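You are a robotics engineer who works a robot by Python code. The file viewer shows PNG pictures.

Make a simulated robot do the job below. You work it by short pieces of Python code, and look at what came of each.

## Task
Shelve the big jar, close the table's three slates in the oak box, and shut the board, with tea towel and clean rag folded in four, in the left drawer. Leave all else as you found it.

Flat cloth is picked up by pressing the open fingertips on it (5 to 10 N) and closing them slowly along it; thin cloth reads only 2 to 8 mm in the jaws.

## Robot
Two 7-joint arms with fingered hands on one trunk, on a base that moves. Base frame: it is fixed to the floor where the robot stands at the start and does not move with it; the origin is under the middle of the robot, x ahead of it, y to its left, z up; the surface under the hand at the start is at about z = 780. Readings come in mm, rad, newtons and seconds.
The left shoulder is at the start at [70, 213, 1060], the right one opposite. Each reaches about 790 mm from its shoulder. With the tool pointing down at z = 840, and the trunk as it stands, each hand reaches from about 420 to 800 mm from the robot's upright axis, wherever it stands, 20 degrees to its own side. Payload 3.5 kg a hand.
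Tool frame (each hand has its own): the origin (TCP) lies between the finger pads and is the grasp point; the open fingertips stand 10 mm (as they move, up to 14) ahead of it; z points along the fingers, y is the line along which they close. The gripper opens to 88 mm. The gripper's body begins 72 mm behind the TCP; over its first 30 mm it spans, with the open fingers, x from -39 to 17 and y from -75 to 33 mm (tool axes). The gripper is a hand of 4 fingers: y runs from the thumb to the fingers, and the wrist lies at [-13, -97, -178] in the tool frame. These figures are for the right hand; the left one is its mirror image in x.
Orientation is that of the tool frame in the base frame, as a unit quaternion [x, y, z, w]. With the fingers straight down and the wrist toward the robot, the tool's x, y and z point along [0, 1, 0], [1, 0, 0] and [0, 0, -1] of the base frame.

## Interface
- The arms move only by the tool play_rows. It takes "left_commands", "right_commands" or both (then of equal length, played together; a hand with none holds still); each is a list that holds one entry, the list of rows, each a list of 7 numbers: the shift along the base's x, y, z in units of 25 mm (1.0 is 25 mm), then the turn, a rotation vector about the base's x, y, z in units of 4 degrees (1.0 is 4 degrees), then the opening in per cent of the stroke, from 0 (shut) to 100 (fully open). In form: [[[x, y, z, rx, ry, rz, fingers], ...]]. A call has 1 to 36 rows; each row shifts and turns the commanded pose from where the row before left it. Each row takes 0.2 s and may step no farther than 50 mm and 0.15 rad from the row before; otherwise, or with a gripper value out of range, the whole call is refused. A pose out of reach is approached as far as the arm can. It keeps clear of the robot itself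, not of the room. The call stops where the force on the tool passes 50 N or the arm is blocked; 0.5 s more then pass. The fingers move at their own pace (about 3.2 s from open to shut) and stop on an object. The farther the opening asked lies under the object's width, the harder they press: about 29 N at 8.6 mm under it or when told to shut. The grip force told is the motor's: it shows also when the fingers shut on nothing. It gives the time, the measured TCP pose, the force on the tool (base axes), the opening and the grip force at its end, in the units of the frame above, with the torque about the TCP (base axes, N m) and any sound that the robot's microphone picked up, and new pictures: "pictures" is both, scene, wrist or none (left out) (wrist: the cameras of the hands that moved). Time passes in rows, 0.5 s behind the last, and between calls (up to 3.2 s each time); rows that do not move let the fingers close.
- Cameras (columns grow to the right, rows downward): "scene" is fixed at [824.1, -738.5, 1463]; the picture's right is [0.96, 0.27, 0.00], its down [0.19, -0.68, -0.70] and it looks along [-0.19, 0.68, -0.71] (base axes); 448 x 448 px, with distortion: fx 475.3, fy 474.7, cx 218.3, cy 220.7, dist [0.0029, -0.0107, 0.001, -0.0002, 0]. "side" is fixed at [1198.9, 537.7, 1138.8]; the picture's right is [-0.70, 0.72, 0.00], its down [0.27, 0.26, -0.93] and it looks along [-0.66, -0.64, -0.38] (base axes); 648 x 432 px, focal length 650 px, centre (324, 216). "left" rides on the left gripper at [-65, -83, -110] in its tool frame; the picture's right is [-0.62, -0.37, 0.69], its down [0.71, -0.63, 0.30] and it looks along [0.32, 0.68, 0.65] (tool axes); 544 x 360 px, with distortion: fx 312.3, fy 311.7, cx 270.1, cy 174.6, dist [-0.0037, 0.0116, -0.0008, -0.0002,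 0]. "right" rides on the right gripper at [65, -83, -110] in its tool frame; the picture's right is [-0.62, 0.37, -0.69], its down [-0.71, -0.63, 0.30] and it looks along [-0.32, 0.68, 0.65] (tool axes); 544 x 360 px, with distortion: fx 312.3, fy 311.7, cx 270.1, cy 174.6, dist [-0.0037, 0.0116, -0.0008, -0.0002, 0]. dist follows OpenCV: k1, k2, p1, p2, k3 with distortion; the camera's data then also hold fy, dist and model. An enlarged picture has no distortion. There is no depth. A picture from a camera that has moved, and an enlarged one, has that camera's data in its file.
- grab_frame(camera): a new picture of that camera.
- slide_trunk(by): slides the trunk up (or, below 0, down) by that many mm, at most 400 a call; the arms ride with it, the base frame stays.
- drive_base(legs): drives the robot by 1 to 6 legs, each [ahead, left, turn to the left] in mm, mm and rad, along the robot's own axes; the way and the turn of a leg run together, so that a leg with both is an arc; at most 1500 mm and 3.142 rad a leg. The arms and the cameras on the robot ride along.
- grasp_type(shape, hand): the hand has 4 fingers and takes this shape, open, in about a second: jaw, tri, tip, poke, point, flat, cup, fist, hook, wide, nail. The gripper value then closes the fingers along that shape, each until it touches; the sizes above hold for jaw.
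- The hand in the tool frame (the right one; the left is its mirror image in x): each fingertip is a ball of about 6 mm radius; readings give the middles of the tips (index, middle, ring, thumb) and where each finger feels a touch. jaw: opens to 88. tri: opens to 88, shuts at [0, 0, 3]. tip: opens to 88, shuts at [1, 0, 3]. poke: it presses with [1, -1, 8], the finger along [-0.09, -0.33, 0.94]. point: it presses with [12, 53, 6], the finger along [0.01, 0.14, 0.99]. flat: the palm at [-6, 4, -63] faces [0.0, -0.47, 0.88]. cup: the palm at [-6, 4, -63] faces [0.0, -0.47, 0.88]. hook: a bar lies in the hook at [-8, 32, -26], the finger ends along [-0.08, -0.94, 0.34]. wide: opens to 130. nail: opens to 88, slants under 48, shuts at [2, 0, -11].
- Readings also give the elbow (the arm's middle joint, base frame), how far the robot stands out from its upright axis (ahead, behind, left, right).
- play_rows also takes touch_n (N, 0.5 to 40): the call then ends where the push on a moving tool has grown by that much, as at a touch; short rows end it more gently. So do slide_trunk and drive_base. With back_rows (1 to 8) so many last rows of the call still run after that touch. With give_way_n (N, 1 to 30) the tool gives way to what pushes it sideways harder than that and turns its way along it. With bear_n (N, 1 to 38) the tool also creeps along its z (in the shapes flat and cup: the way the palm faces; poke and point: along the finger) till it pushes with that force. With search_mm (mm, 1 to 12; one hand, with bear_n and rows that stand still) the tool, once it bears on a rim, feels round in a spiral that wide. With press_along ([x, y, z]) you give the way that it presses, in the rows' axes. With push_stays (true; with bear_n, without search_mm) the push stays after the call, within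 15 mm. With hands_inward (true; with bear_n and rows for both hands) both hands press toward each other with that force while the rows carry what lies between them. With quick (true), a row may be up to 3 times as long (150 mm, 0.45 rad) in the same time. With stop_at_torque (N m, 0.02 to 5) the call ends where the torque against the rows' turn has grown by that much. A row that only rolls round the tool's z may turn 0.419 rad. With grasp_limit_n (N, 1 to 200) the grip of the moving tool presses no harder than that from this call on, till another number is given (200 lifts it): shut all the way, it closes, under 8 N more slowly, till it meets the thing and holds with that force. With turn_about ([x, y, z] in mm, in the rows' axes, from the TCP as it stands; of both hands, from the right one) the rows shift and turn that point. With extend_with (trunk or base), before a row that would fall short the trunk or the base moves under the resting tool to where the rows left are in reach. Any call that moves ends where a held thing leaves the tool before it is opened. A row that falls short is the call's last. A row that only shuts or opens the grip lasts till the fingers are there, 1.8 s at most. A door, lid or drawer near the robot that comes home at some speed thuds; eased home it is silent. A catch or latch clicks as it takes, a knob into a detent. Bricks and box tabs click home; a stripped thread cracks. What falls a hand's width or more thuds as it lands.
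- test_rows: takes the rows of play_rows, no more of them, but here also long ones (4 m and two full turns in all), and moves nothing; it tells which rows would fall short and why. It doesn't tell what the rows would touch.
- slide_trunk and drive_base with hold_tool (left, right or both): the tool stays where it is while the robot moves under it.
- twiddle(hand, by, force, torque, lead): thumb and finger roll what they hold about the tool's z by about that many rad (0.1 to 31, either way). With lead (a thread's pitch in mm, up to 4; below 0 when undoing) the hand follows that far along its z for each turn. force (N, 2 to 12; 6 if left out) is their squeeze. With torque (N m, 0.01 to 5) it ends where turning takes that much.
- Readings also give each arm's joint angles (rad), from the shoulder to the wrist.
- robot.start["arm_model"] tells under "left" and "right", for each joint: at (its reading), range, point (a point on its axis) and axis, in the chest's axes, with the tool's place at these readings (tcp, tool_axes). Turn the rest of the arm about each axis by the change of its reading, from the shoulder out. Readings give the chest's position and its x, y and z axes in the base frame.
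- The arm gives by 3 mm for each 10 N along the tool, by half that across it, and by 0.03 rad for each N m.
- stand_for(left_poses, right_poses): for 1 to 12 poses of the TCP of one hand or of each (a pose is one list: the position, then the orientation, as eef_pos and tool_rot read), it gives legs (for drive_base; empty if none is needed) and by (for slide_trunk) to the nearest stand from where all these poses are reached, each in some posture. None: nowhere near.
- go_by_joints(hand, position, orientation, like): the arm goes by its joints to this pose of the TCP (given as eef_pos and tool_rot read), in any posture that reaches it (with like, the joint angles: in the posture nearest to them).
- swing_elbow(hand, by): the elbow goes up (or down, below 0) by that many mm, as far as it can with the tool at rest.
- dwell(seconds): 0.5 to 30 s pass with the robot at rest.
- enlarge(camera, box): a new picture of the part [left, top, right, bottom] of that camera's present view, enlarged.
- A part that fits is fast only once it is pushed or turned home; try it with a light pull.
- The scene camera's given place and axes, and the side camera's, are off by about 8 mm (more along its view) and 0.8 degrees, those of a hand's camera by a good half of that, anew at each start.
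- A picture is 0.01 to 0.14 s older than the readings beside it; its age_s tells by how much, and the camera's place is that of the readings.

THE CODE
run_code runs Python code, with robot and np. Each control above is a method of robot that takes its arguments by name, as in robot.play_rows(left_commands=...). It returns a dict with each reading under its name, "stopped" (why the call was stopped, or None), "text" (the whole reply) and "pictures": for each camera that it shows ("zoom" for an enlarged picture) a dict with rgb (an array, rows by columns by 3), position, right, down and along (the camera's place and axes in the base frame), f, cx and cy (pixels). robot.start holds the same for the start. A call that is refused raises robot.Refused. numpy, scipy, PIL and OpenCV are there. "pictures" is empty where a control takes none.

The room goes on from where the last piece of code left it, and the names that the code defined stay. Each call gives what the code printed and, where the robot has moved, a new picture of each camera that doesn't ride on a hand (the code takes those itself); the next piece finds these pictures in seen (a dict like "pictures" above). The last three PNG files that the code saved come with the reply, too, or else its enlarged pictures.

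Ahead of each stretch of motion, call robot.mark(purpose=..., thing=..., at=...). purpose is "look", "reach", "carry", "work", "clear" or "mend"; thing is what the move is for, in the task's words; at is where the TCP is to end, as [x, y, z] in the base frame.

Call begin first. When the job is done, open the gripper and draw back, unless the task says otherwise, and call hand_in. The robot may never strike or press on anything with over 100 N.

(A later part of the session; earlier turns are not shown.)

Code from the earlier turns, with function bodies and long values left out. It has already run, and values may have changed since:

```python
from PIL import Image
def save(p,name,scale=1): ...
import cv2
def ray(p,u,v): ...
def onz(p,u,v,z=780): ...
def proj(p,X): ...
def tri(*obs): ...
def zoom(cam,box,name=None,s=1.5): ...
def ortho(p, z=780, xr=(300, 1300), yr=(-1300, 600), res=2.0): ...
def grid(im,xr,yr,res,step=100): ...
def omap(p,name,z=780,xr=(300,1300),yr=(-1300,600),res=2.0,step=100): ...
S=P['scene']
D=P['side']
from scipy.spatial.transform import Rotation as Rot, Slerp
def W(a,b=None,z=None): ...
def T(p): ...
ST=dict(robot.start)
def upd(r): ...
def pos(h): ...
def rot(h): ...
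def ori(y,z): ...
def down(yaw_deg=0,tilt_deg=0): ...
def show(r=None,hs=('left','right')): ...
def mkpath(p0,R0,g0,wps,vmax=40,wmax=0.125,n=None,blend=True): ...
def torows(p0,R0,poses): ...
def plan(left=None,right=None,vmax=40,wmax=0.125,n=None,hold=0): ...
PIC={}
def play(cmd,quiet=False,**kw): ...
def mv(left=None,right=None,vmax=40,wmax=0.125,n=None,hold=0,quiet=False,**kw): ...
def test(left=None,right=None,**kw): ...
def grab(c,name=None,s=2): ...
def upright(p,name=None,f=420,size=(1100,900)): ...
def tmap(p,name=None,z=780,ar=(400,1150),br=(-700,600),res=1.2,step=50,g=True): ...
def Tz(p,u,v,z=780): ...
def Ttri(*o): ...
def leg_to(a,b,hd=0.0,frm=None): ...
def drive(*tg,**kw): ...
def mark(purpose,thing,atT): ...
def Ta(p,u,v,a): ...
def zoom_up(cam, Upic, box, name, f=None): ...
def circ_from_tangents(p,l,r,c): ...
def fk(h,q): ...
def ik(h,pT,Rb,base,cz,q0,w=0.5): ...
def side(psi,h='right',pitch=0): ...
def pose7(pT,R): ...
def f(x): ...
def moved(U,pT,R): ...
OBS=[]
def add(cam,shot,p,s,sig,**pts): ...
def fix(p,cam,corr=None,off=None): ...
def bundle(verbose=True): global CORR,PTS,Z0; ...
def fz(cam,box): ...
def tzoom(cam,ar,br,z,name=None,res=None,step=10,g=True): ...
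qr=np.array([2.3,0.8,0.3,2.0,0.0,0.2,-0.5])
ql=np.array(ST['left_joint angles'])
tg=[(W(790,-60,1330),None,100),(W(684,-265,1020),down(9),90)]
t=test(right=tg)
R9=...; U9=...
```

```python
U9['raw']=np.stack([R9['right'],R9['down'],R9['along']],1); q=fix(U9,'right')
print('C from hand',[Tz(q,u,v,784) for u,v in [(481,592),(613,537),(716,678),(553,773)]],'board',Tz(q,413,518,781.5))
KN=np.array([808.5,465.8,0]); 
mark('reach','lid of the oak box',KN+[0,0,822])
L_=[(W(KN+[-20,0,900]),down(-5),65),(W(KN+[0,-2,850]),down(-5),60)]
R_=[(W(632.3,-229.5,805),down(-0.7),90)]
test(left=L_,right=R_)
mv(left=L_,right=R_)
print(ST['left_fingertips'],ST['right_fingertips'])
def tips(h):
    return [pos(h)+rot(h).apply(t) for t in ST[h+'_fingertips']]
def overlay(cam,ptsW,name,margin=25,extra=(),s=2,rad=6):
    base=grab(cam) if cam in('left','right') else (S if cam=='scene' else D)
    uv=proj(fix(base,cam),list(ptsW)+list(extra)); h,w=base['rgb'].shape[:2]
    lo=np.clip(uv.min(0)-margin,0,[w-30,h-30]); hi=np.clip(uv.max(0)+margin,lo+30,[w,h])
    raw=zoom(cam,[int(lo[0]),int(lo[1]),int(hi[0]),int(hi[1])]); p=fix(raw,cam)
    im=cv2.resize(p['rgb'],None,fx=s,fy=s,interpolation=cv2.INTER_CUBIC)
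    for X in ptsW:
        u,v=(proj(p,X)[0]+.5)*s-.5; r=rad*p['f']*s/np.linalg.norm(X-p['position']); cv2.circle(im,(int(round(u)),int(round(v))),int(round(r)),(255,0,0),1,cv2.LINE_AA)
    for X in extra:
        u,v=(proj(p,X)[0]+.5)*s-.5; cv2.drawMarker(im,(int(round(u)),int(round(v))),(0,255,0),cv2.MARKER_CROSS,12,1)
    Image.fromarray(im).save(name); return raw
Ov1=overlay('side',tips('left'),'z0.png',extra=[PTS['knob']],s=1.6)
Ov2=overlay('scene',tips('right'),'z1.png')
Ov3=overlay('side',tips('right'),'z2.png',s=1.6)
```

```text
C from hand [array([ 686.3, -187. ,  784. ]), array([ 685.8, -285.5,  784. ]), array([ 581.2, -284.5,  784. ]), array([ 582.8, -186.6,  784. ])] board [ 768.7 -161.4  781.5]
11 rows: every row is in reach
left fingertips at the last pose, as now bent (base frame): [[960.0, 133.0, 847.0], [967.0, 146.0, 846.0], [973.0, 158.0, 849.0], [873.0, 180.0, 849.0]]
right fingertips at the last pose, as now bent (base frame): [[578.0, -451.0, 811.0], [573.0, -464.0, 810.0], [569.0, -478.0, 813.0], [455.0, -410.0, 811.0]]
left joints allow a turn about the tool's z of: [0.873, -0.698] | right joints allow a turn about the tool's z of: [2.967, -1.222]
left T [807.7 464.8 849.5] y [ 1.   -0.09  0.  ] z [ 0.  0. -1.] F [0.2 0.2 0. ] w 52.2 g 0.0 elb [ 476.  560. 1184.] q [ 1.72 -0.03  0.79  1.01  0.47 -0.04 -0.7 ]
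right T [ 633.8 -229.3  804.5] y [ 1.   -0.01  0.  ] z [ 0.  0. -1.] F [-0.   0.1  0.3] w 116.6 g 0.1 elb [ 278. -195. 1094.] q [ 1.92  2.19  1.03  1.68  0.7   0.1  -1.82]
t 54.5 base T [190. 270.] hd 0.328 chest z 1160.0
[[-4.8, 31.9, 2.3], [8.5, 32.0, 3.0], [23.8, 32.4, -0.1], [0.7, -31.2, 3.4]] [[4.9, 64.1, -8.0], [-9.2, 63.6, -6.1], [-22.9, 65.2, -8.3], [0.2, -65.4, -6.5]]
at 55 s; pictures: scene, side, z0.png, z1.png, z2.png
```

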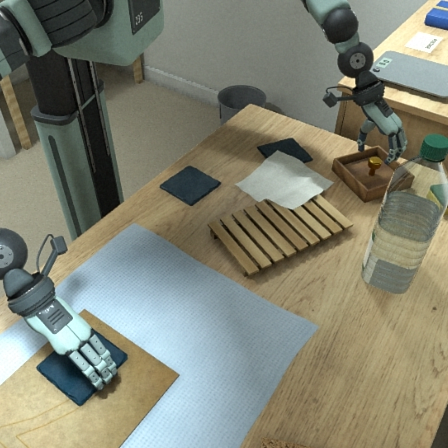

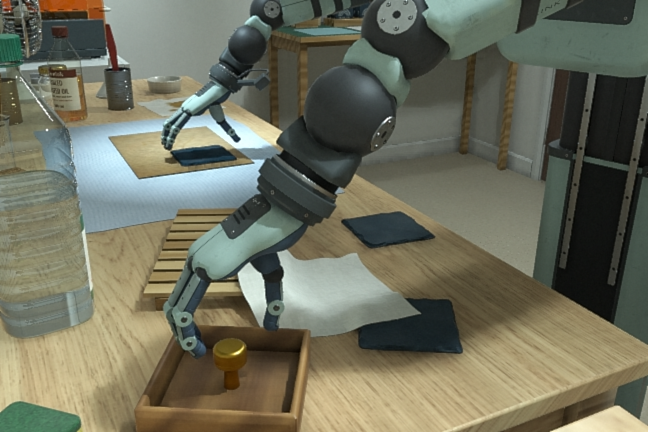

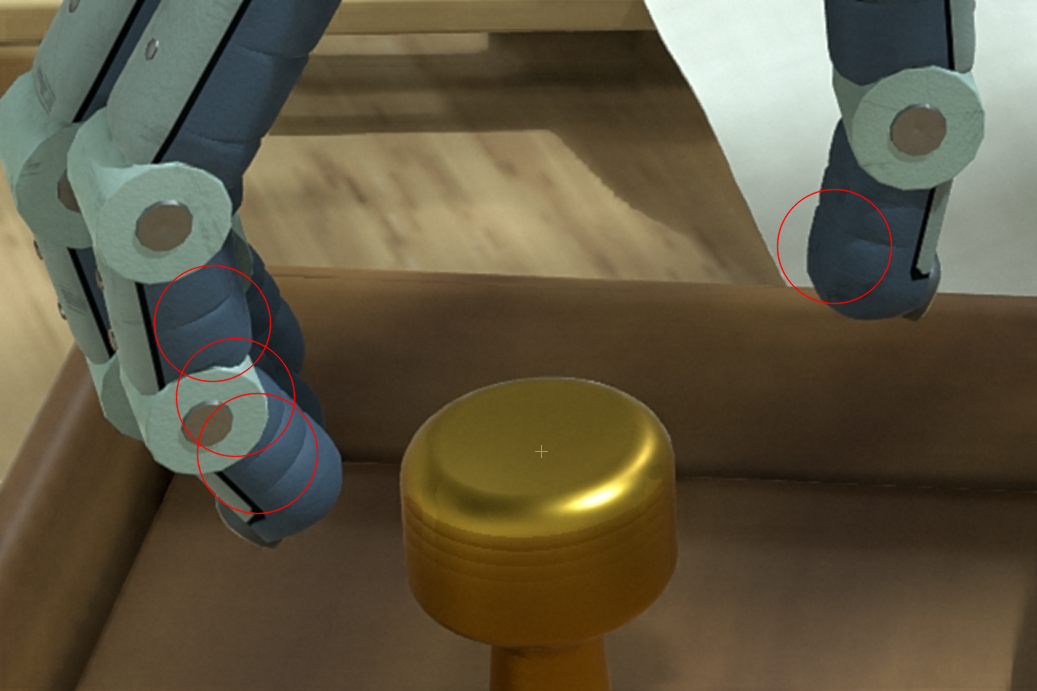

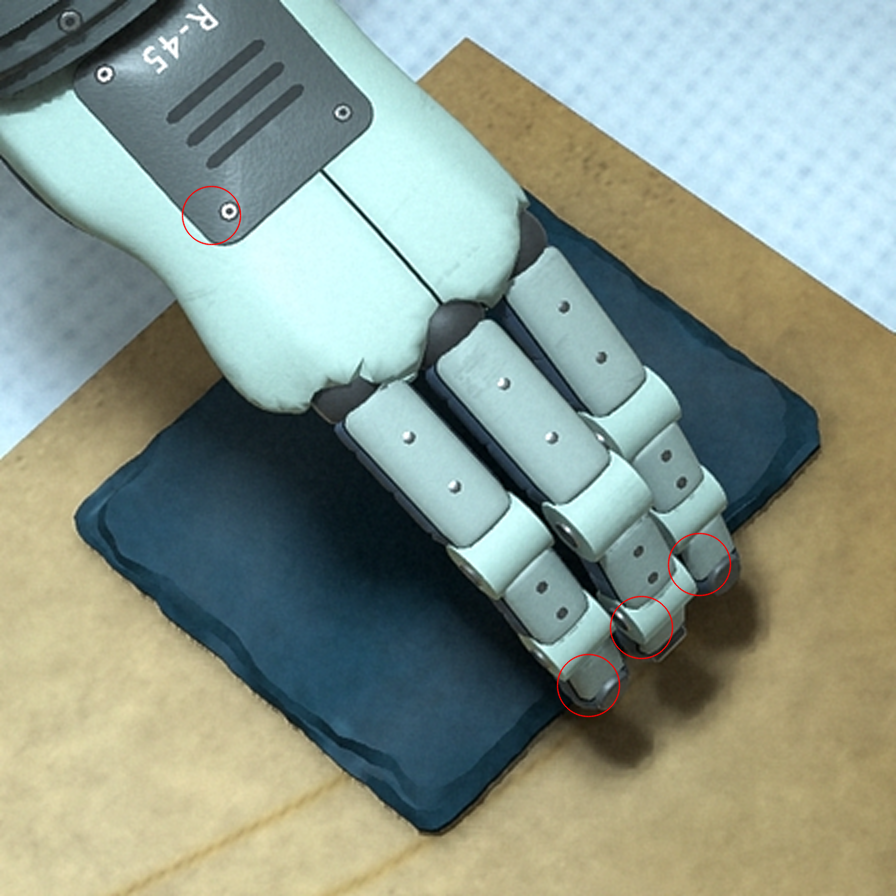

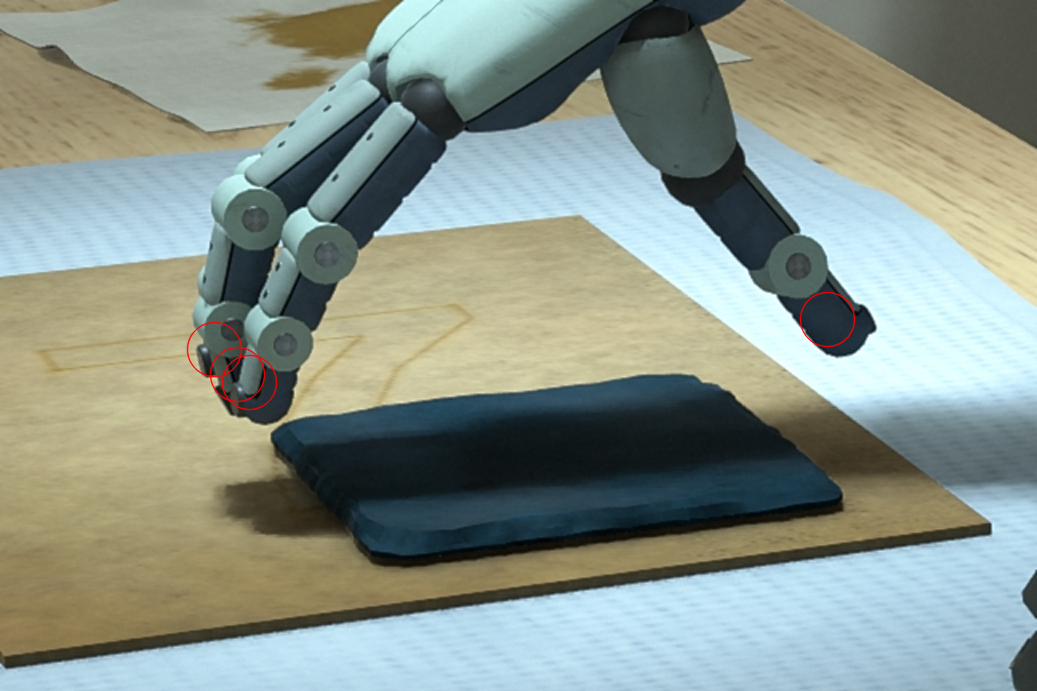

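```python
Ov4=overlay('scene',tips('left'),'z0.png',extra=[PTS['knob']],margin=14)
Ov5=overlay('left',tips('left'),'z1.png',extra=[PTS['knob'],PTS['P1t'],PTS['P4t']],margin=30,s=2)
```

```text
at 55 s; pictures: z0.png, z1.png
```

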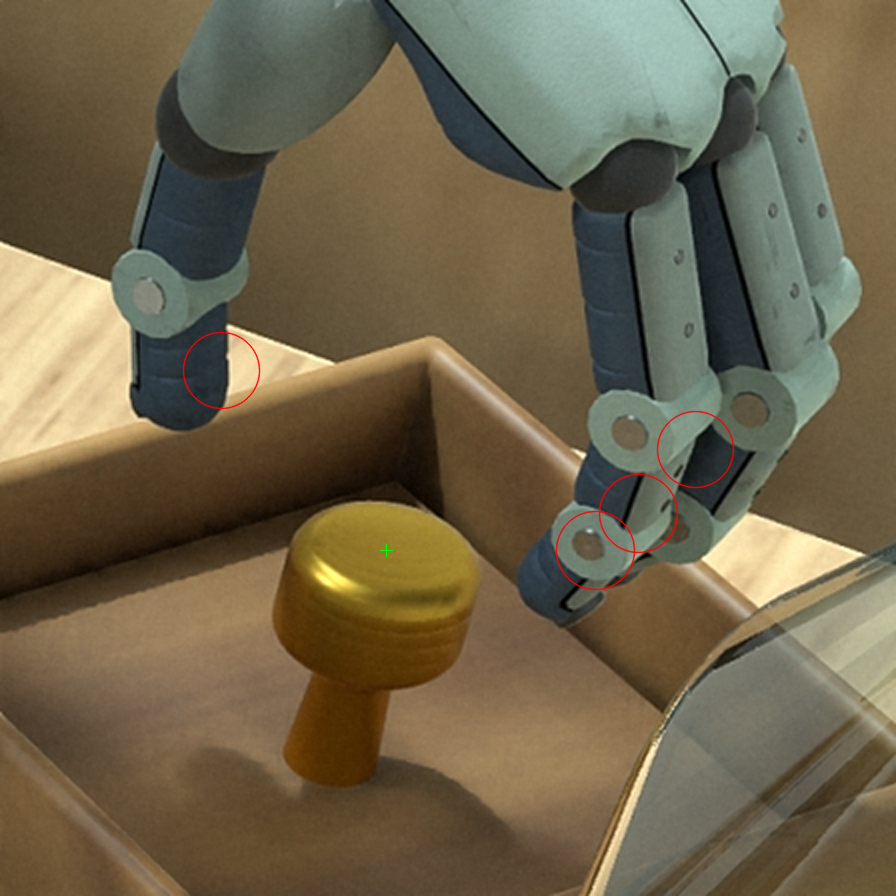

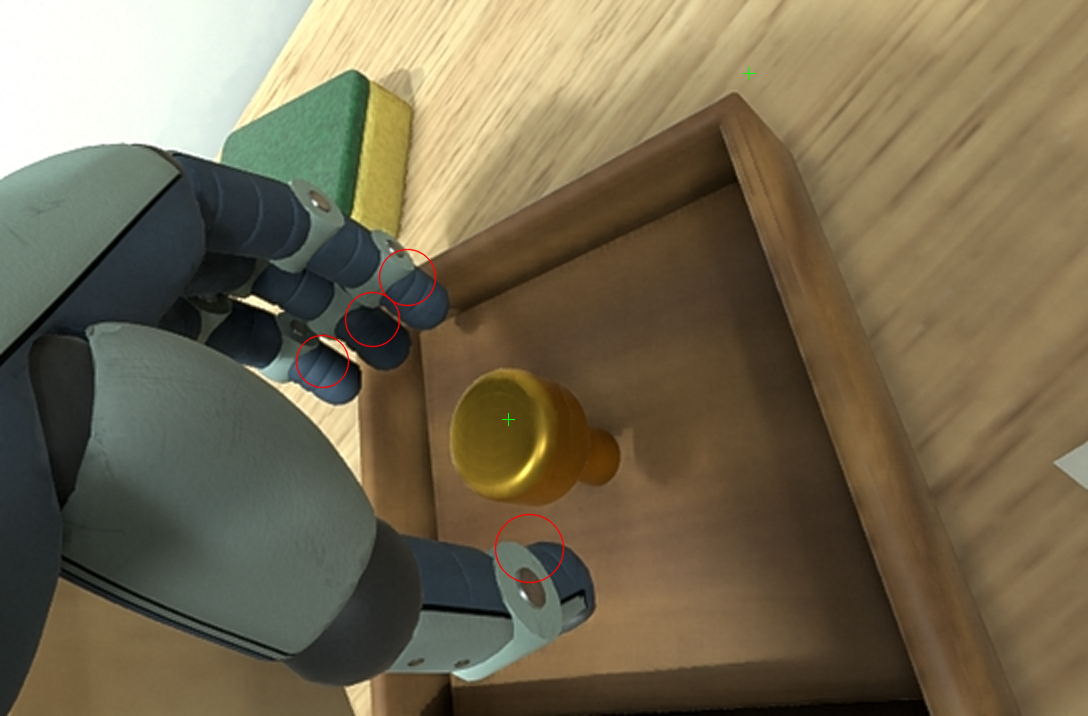

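```python
KG=np.array([813.5,467,827.])
mark('reach','lid of the oak box',KG)
mv(left=[(W(KG+[0,0,14]),down(-5),55),(W(KG),down(-5),48)],vmax=9,quiet=True)
r=mv(left=[(None,None,10)],n=1,hold=2,grasp_limit_n=15)
print(r.get('left_touch'),ST['left_fingertips'])
LIDPOSE=(pos('left').copy(),rot('left'))
if 20<ST['left_grip_width']<32:
    mark('carry','lid of the oak box',KG+[0,0,45])
    r=mv(left=[(pos('left')+[0,0,45],None,None)],vmax=8)
Db2=zoom('side',[110,260,340,432],'z1.png',1.6)
```

```text
left joints allow a turn about the tool's z of: [0.698, -0.698]
left T [813.7 466.8 826.9] y [ 1.   -0.08  0.  ] z [ 0.  0. -1.] F [-0.1  0.1 -0.1] w 22.3 g 14.9 elb [ 480.  551. 1163.] q [ 1.65 -0.06  0.76  0.92  0.44 -0.06 -0.71]
t 57.3 base T [190. 270.] hd 0.328 chest z 1160.0
[[-3.8, 14.5, 4.0], [6.5, 12.9, 3.1], None, [0.3, -11.7, 2.0]] [[-5.2, 17.1, 3.0], [9.3, 16.7, 2.7], [22.5, 13.1, -0.5], [0.5, -15.9, 2.1]]
left joints allow a turn about the tool's z of: [0.873, -0.698]
left T [813.5 467.  872.9] y [ 1.   -0.08  0.  ] z [ 0.  0. -1.] F [ 0.1  0.1 -1. ] w 21.1 g 15.1 elb [ 475.  558. 1198.] q [ 1.77 -0.04  0.79  1.01  0.49 -0.09 -0.68]
t 59.1 base T [190. 270.] hd 0.328 chest z 1160.0
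at 59 s; pictures: scene, side, z1.png
```

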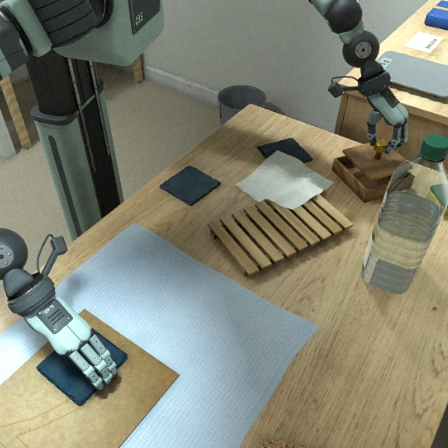

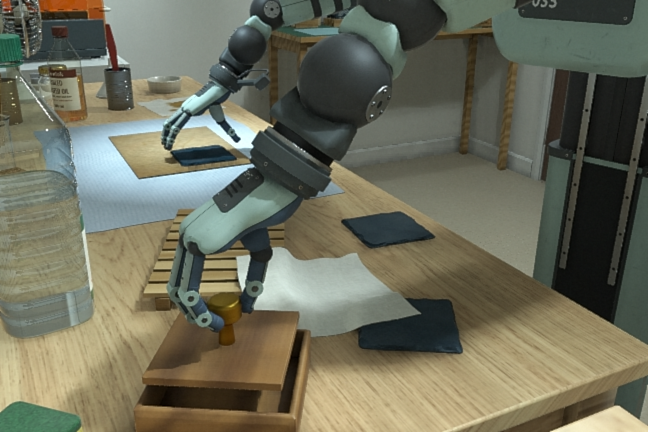

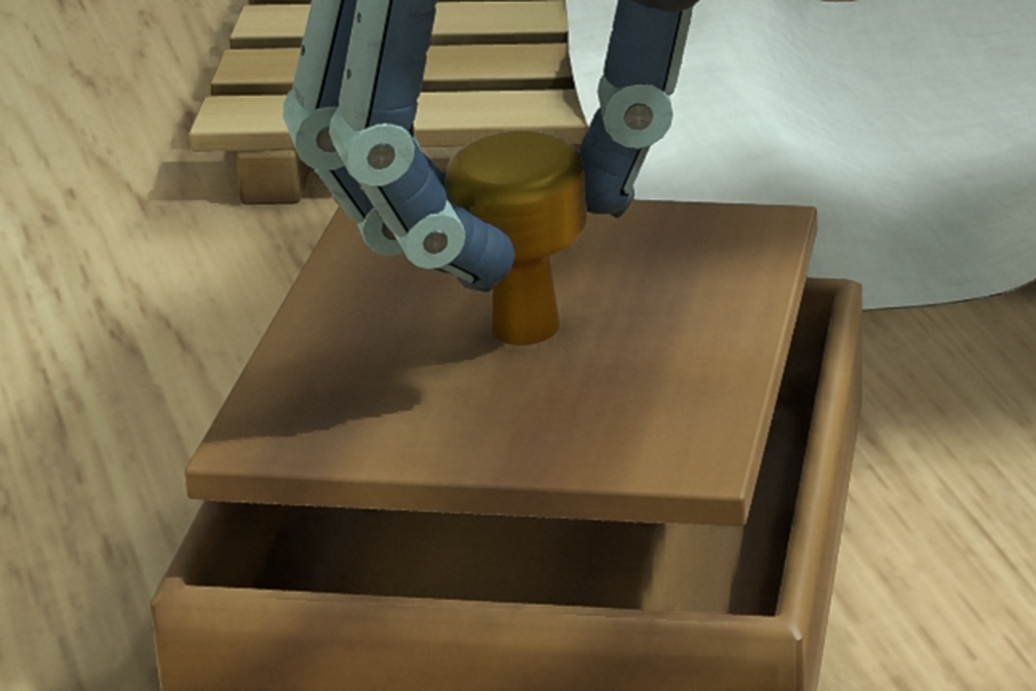

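```python
mark('carry','lid of the oak box',(610,680,950))
CT=np.array([633.6,-233.5,0]); Rc_=down(-0.7)
mv(left=[(W(790,490,905),None,None),(W(610,680,950),None,None)],right=[(W(CT+[0,0,795]),Rc_,86)])
mark('reach','slate on the board',CT+[0,0,786])
r=mv(right=[(W(CT+[0,0,778]),Rc_,86)],vmax=2.5,touch_n=3)
print(ST['right_fingertips'],r.get('right_touch'))
Ov3=overlay('side',tips('right'),'z2.png',s=1.6,margin=15)
```

```text
left joints allow a turn about the tool's z of: [3.665, -4.538] | right joints allow a turn about the tool's z of: [1.222, -3.491]
left T [609.8 679.8 949.4] y [ 1.   -0.08 -0.  ] z [-0. -0. -1.] F [ 0.2  0.1 -1.1] w 20.7 g 15.2 elb [ 272.  752. 1278.] q [ 2.32  0.89  0.57  1.9   0.5   0.   -1.03]
right T [ 633.4 -232.8  794.9] y [ 1.   -0.01  0.  ] z [ 0.  0. -1.] F [ 0.5 -0.1  0. ] w 110.3 g 0.1 elb [ 281. -195. 1092.] q [ 1.94  2.18  0.99  1.64  0.67  0.08 -1.84]
t 61.4 base T [190. 270.] hd 0.328 chest z 1160.3
STOPPED: stopped in row 7 (right hand): the force on the tool changed by as much as was asked; the commanded pose now lies on the row's line, as far along as the tool got
right joints allow a turn about the tool's z of: [1.222, -3.491] | stopped in row 7 (right hand): the force on the tool changed by as much as was asked; the commanded pose now lies on the row's line, as far along as the tool got
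right T [ 634.2 -233.3  785.2] y [ 1.   -0.01  0.01] z [ 0.01 -0.   -1.  ] F [ 0.3 -0.1  0.3] w 111.6 g 0.1 elb [ 283. -194. 1089.] q [ 1.96  2.17  0.94  1.62  0.63  0.07 -1.85]
t 63.3 base T [190. 270.] hd 0.328 chest z 1160.2
[[5.0, 61.1, -5.6], [-8.9, 62.8, -4.3], [-22.3, 61.9, -6.4], [0.8, -62.6, -6.1]] None
at 63 s; pictures: scene, side, z2.png
```

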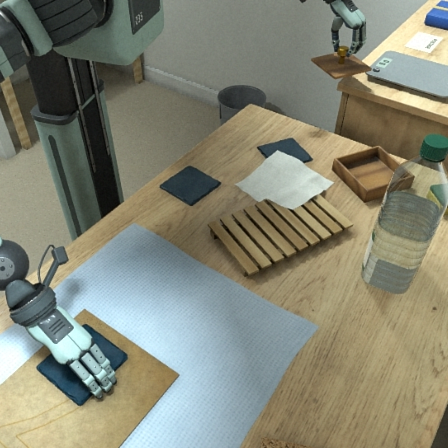

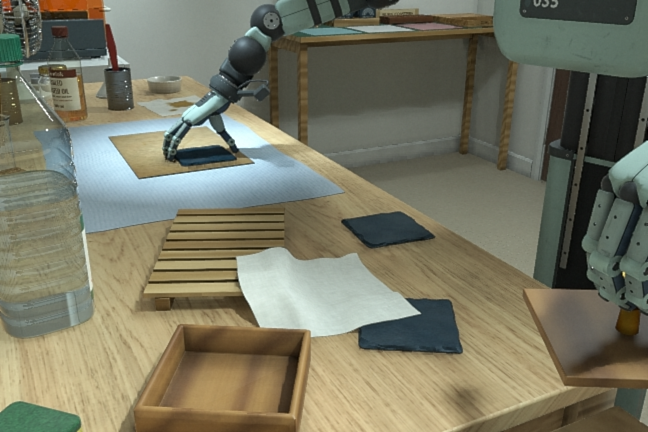

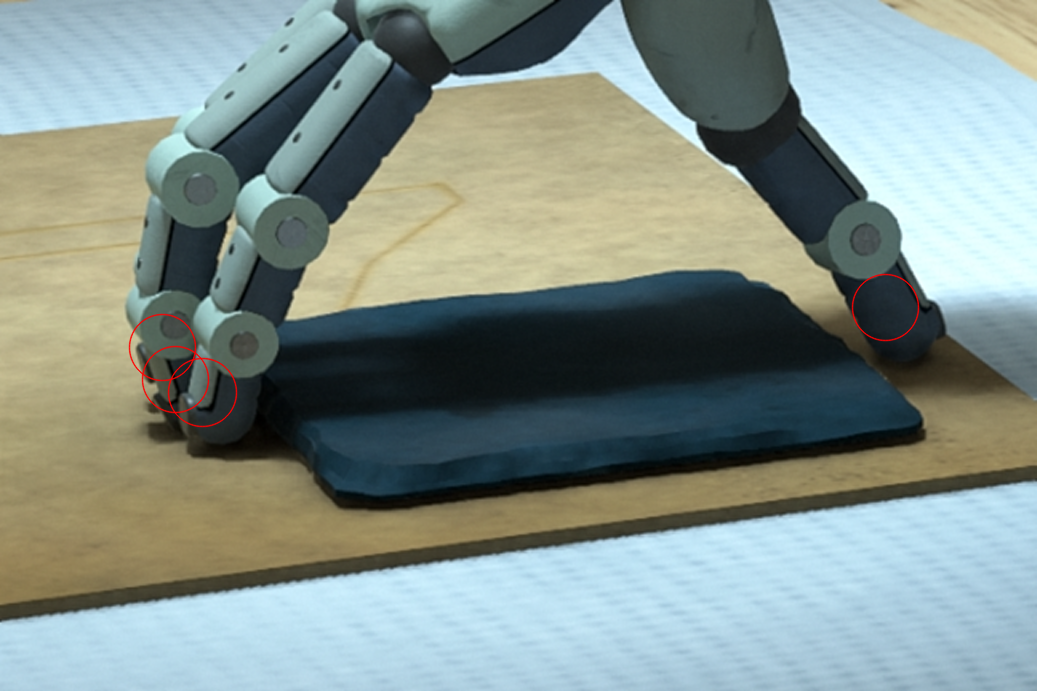

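```python
r=mv(right=[(None,None,68)],n=1,hold=6,bear_n=3,grasp_limit_n=18)
print(ST['right_fingertips'],r.get('right_touch'))
Ov3=overlay('side',tips('right'),'z1.png',s=1.6,margin=15)
mark('carry','slate',(808,465,820))
p=T(pos('right'))
r=mv(right=[(W(p+[0,0,22]),None,None)],vmax=5,hold=1)
print(ST['right_fingertips'],r.get('right_touch'))
Ov3=overlay('side',tips('right'),'z2.png',s=1.6,margin=15)
```

```text
right joints allow a turn about the tool's z of: [1.222, -3.491]
right T [ 634.6 -232.4  791.5] y [ 1.   -0.01  0.  ] z [ 0.   -0.01 -1.  ] F [-0.1 -0.4  4.9] w 91.6 g 5.2 elb [ 283. -195. 1092.] q [ 1.94  2.17  0.97  1.63  0.65  0.08 -1.84]
t 65.7 base T [190. 270.] hd 0.328 chest z 1160.2
[[5.9, 53.5, 0.6], [-10.2, 55.1, 1.2], [-22.1, 52.8, -2.0], [0.5, -54.9, -0.1]] [[5.2, 49.4, 3.9], [-11.2, 50.4, 4.5], None, [0.1, -51.1, 3.3]]
STOPPED: stopped in row 6 (right hand): the held thing left the tool; the commanded pose is now the measured one
right joints allow a turn about the tool's z of: [2.967, -1.222] | stopped in row 6 (right hand): the held thing left the tool; the commanded pose is now the measured one
right T [ 633.4 -232.9  809.4] y [ 1.   -0.01 -0.  ] z [-0.   -0.01 -1.  ] F [ 0.4 -0.2  0.2] w 87.1 g 0.2 elb [ 280. -197. 1099.] q [ 1.9   2.18  1.05  1.67  0.7   0.08 -1.81]
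t 66.9 base T [190. 270.] hd 0.328 chest z 1160.2
[[5.0, 49.4, 2.1], [-10.0, 50.0, 2.4], [-22.9, 51.3, -0.4], [-0.2, -48.6, 1.7]] None
at 67 s; pictures: scene, side, z1.png, z2.png
```

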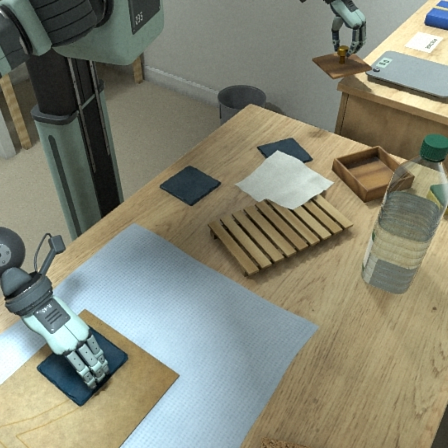

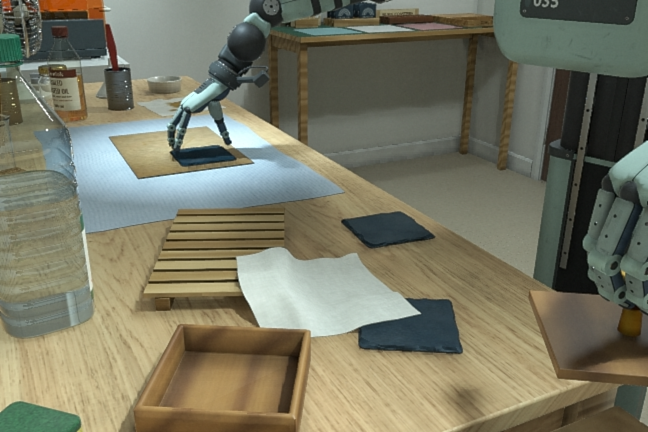

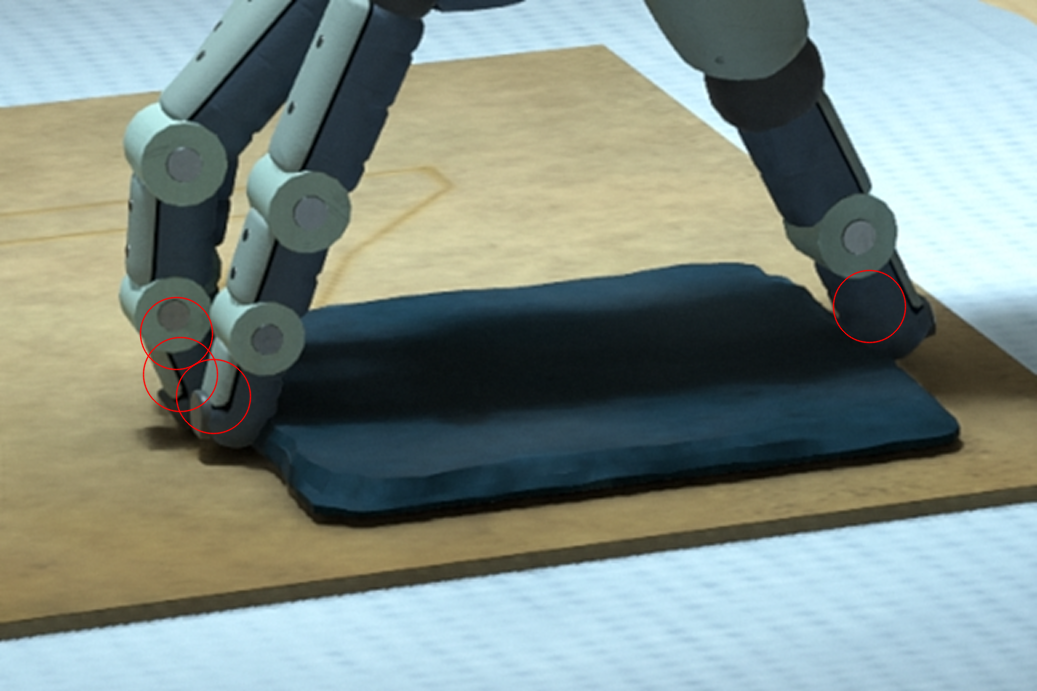

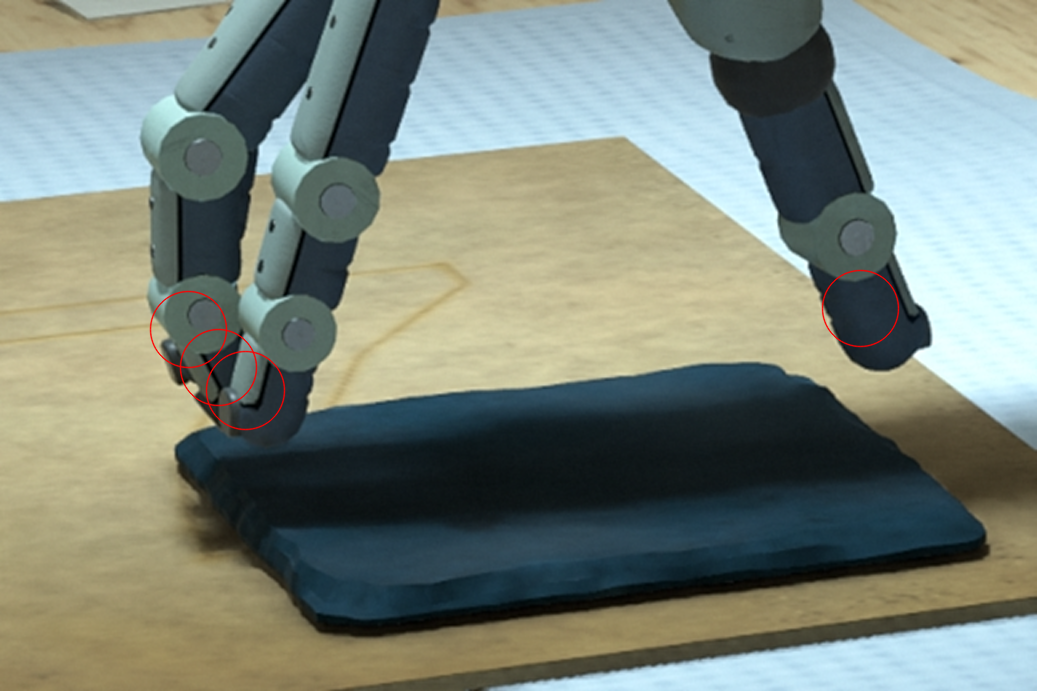

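```python
print('left w',ST['left_grip_width'])
def dn(yaw,roll=0,tilt=0): return down(yaw,tilt)*Rot.from_euler('y',roll,degrees=True)
tzoom('side',(550,720),(-310,-140),784,'o3.png',step=20);
Rg=dn(-0.7,-4,-0.3)
CT=np.array([634,-234,0.])
mark('mend','slate on the board',CT+[0,0,786])
mv(right=[(W(CT+[0,0,801]),Rg,83),(W(CT+[0,0,794]),Rg,83)],n=4,quiet=True)
r=mv(right=[(W(CT+[0,0,780]),Rg,83)],vmax=2.5,touch_n=4)
print(ST['right_fingertips'],r.get('right_touch'))
```

```text
left w 20.4
STOPPED: stopped in row 6 (right hand): the force on the tool changed by as much as was asked; the commanded pose now lies on the row's line, as far along as the tool got
right joints allow a turn about the tool's z of: [1.222, -3.491] | stopped in row 6 (right hand): the force on the tool changed by as much as was asked; the commanded pose now lies on the row's line, as far along as the tool got
right T [ 634.3 -234.3  786.6] y [ 1.   -0.01  0.01] z [ 0.   -0.07 -1.  ] F [ 0.2 -0.6  1.2] w 107.7 g 0.1 elb [ 283. -196. 1094.] q [ 1.92  2.17  0.94  1.67  0.59  0.16 -1.86]
t 69.9 base T [190. 270.] hd 0.328 chest z 1160.1
[[5.7, 59.8, -4.7], [-9.1, 59.7, -2.4], [-22.2, 60.2, -5.8], [-0.3, -60.3, -3.7]] [None, [-4.8, 62.7, 2.8], None, None]
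at 70 s; pictures: scene, side, o3.png
```

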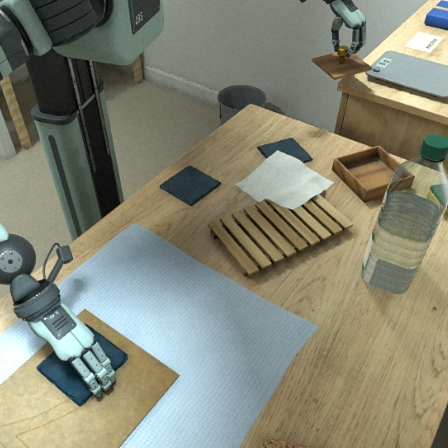

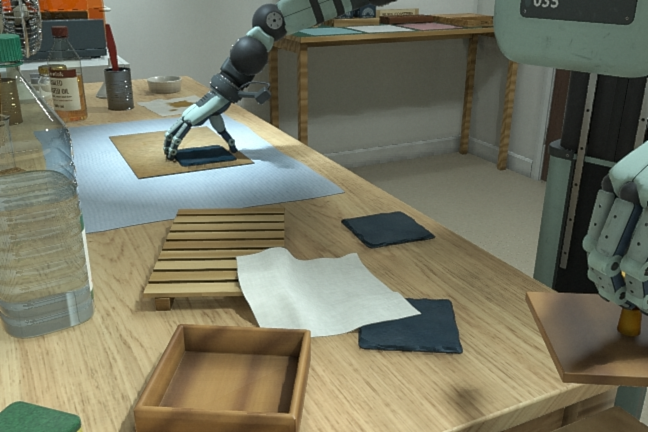

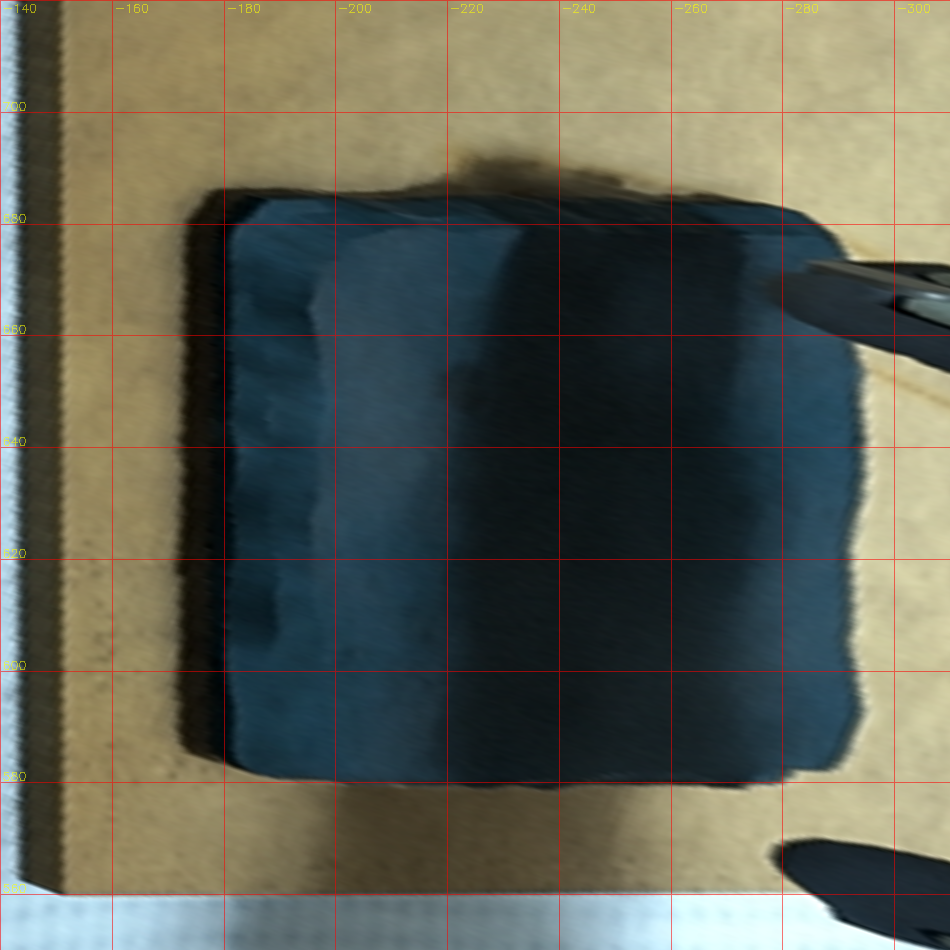

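```python
p=T(pos('right'))
r=mv(right=[(W(p+[0,0,-1.5]),None,83)],n=1,quiet=True)
r=mv(right=[(None,None,66)],n=1,hold=4,grasp_limit_n=200)
print(ST['right_fingertips'],r.get('right_touch'),ST['right_torque'])
Ov3=overlay('side',tips('right'),'z1.png',s=1.6,margin=15)
```

```text
right joints allow a turn about the tool's z of: [1.222, -1.396]
right T [ 635.1 -232.8  789.4] y [ 1.   -0.01  0.  ] z [-0.   -0.07 -1.  ] F [ 0.3 -0.1  9.8] w 94.8 g 5.0 elb [ 284. -196. 1095.] q [ 1.92  2.16  0.95  1.67  0.6   0.16 -1.85]
t 72.4 base T [190. 270.] hd 0.328 chest z 1159.9
[[4.6, 53.9, 0.0], [-9.1, 56.7, 0.1], [-22.9, 52.7, -1.4], [-0.2, -56.0, 0.0]] [[5.4, 50.6, 1.6], [-5.4, 57.8, 5.0], [-22.8, 48.9, 2.3], [-0.3, -52.4, 1.4]] [-0.02, -0.06, -0.01]
at 72 s; pictures: scene, side, z1.png
```

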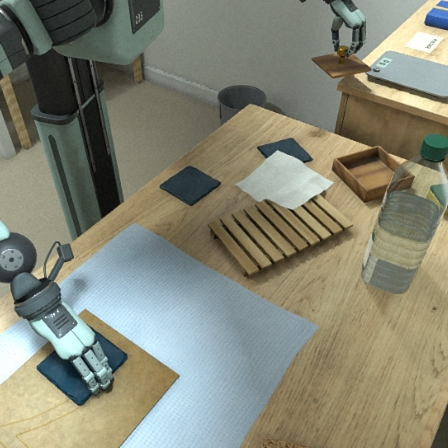

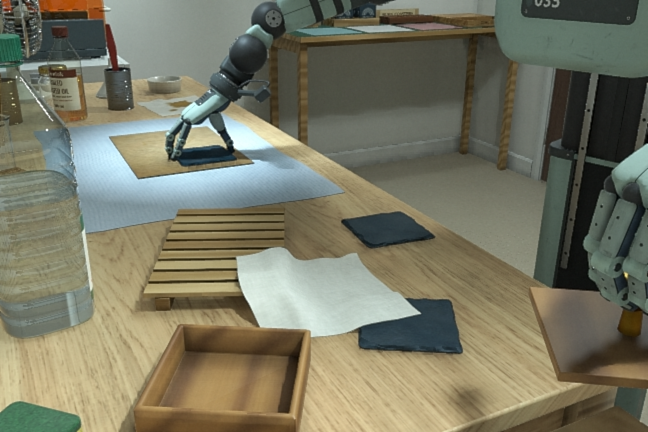

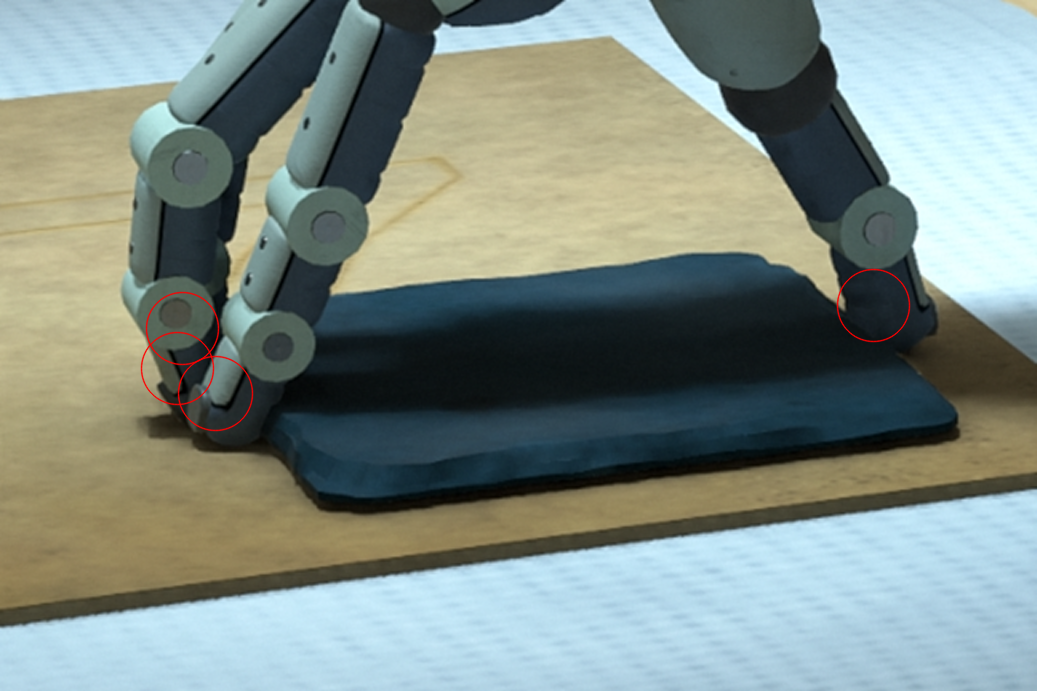

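```python
p=T(pos('right'))
mark('carry','slate',(808,465,820))
r=mv(right=[(W(p+[0,0,10]),None,None)],n=6,hold=2)
print(ST['right_fingertips'],r.get('right_touch'),ST['right_torque'])
Ov3=overlay('side',tips('right'),'z1.png',s=1.6,margin=15)
```

```text
right joints allow a turn about the tool's z of: [1.222, -1.222]
right T [ 634.6 -233.2  796.7] y [ 1.   -0.01 -0.01] z [-0.01 -0.07 -1.  ] F [0.  0.  5.4] w 85.3 g 7.9 elb [ 283. -197. 1099.] q [ 1.9   2.16  0.99  1.69  0.64  0.16 -1.83]
t 74.5 base T [190. 270.] hd 0.328 chest z 1160.1
[[5.2, 50.4, 2.3], [-9.7, 52.1, 2.3], [-23.2, 52.0, -1.0], [0.5, -46.9, 2.1]] [[4.6, 49.1, 6.0], None, None, [0.0, -47.4, 7.4]] [0.04, 0.03, -0.02]
at 74 s; pictures: scene, side, z1.png
```

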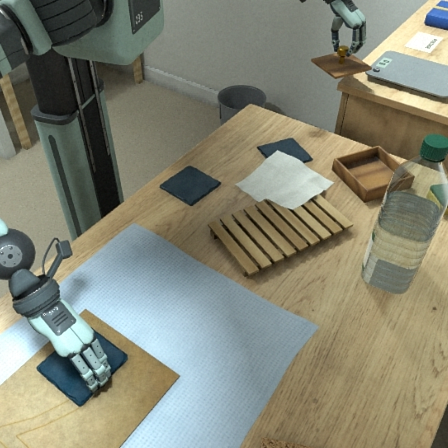

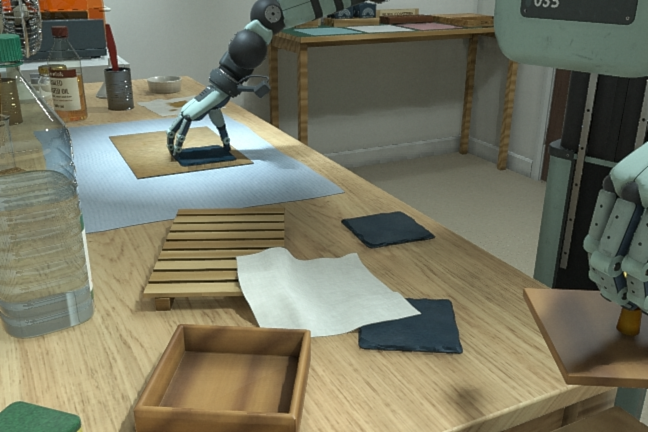

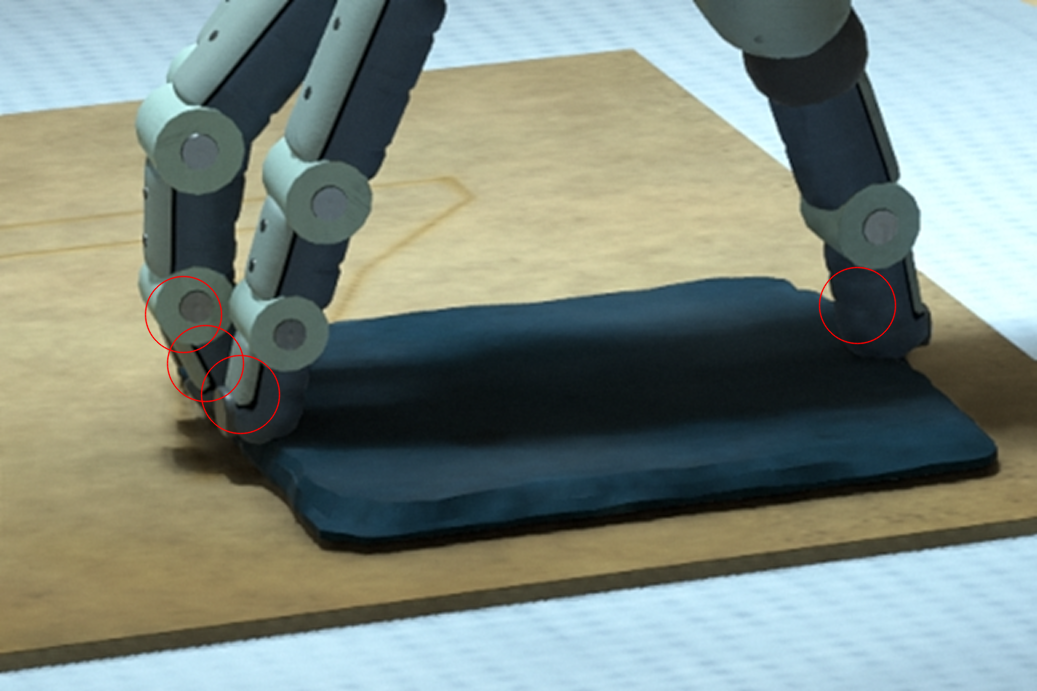

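```python
p=T(pos('right')); R0_=rot('right')
Rz=lambda d: Rot.from_euler('z',d,degrees=True)
tg=[(W(p+[-65,0,0]),Rz(-89.3)*R0_,None)]
test(right=tg,wmax=0.1)
mark('work','slate on the board',p+[-65,0,0])
r=mv(right=tg,wmax=0.1,bear_n=4)
print(ST['right_fingertips'],r.get('right_touch'),ST['right_torque'])
tzoom('scene',(490,720),(-340,-110),784,'o3.png',step=20);
Ov3=overlay('side',tips('right'),'z1.png',s=1.6,margin=35)
```

```text
17 rows: every row is in reach
right fingertips at the last pose, as now bent (base frame): [[441.0, -464.0, 791.0], [426.0, -461.0, 792.0], [414.0, -457.0, 796.0], [469.0, -372.0, 792.0]]
STOPPED: stopped in row 6 (right hand): the held thing left the tool; the commanded pose is now the measured one
right joints allow a turn about the tool's z of: [0.873, -1.571] | stopped in row 6 (right hand): the held thing left the tool; the commanded pose is now the measured one
right T [ 620.2 -233.9  799.8] y [ 0.94 -0.34  0.  ] z [-0.02 -0.07 -1.  ] F [-0.3 -0.   0.8] w 81.2 g 0.1 elb [ 268. -193. 1093.] q [ 1.9   2.22  0.99  1.83  0.65  0.46 -1.53]
t 76.0 base T [190. 270.] hd 0.328 chest z 1159.9
[[5.2, 48.5, 2.8], [-8.7, 47.9, 2.7], [-23.1, 49.1, 0.0], [-0.3, -49.2, 2.2]] [None, [-5.7, 50.5, 10.3], None, None] [-0.03, -0.08, 0.02]
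at 76 s; pictures: scene, side, o3.png, z1.png
```

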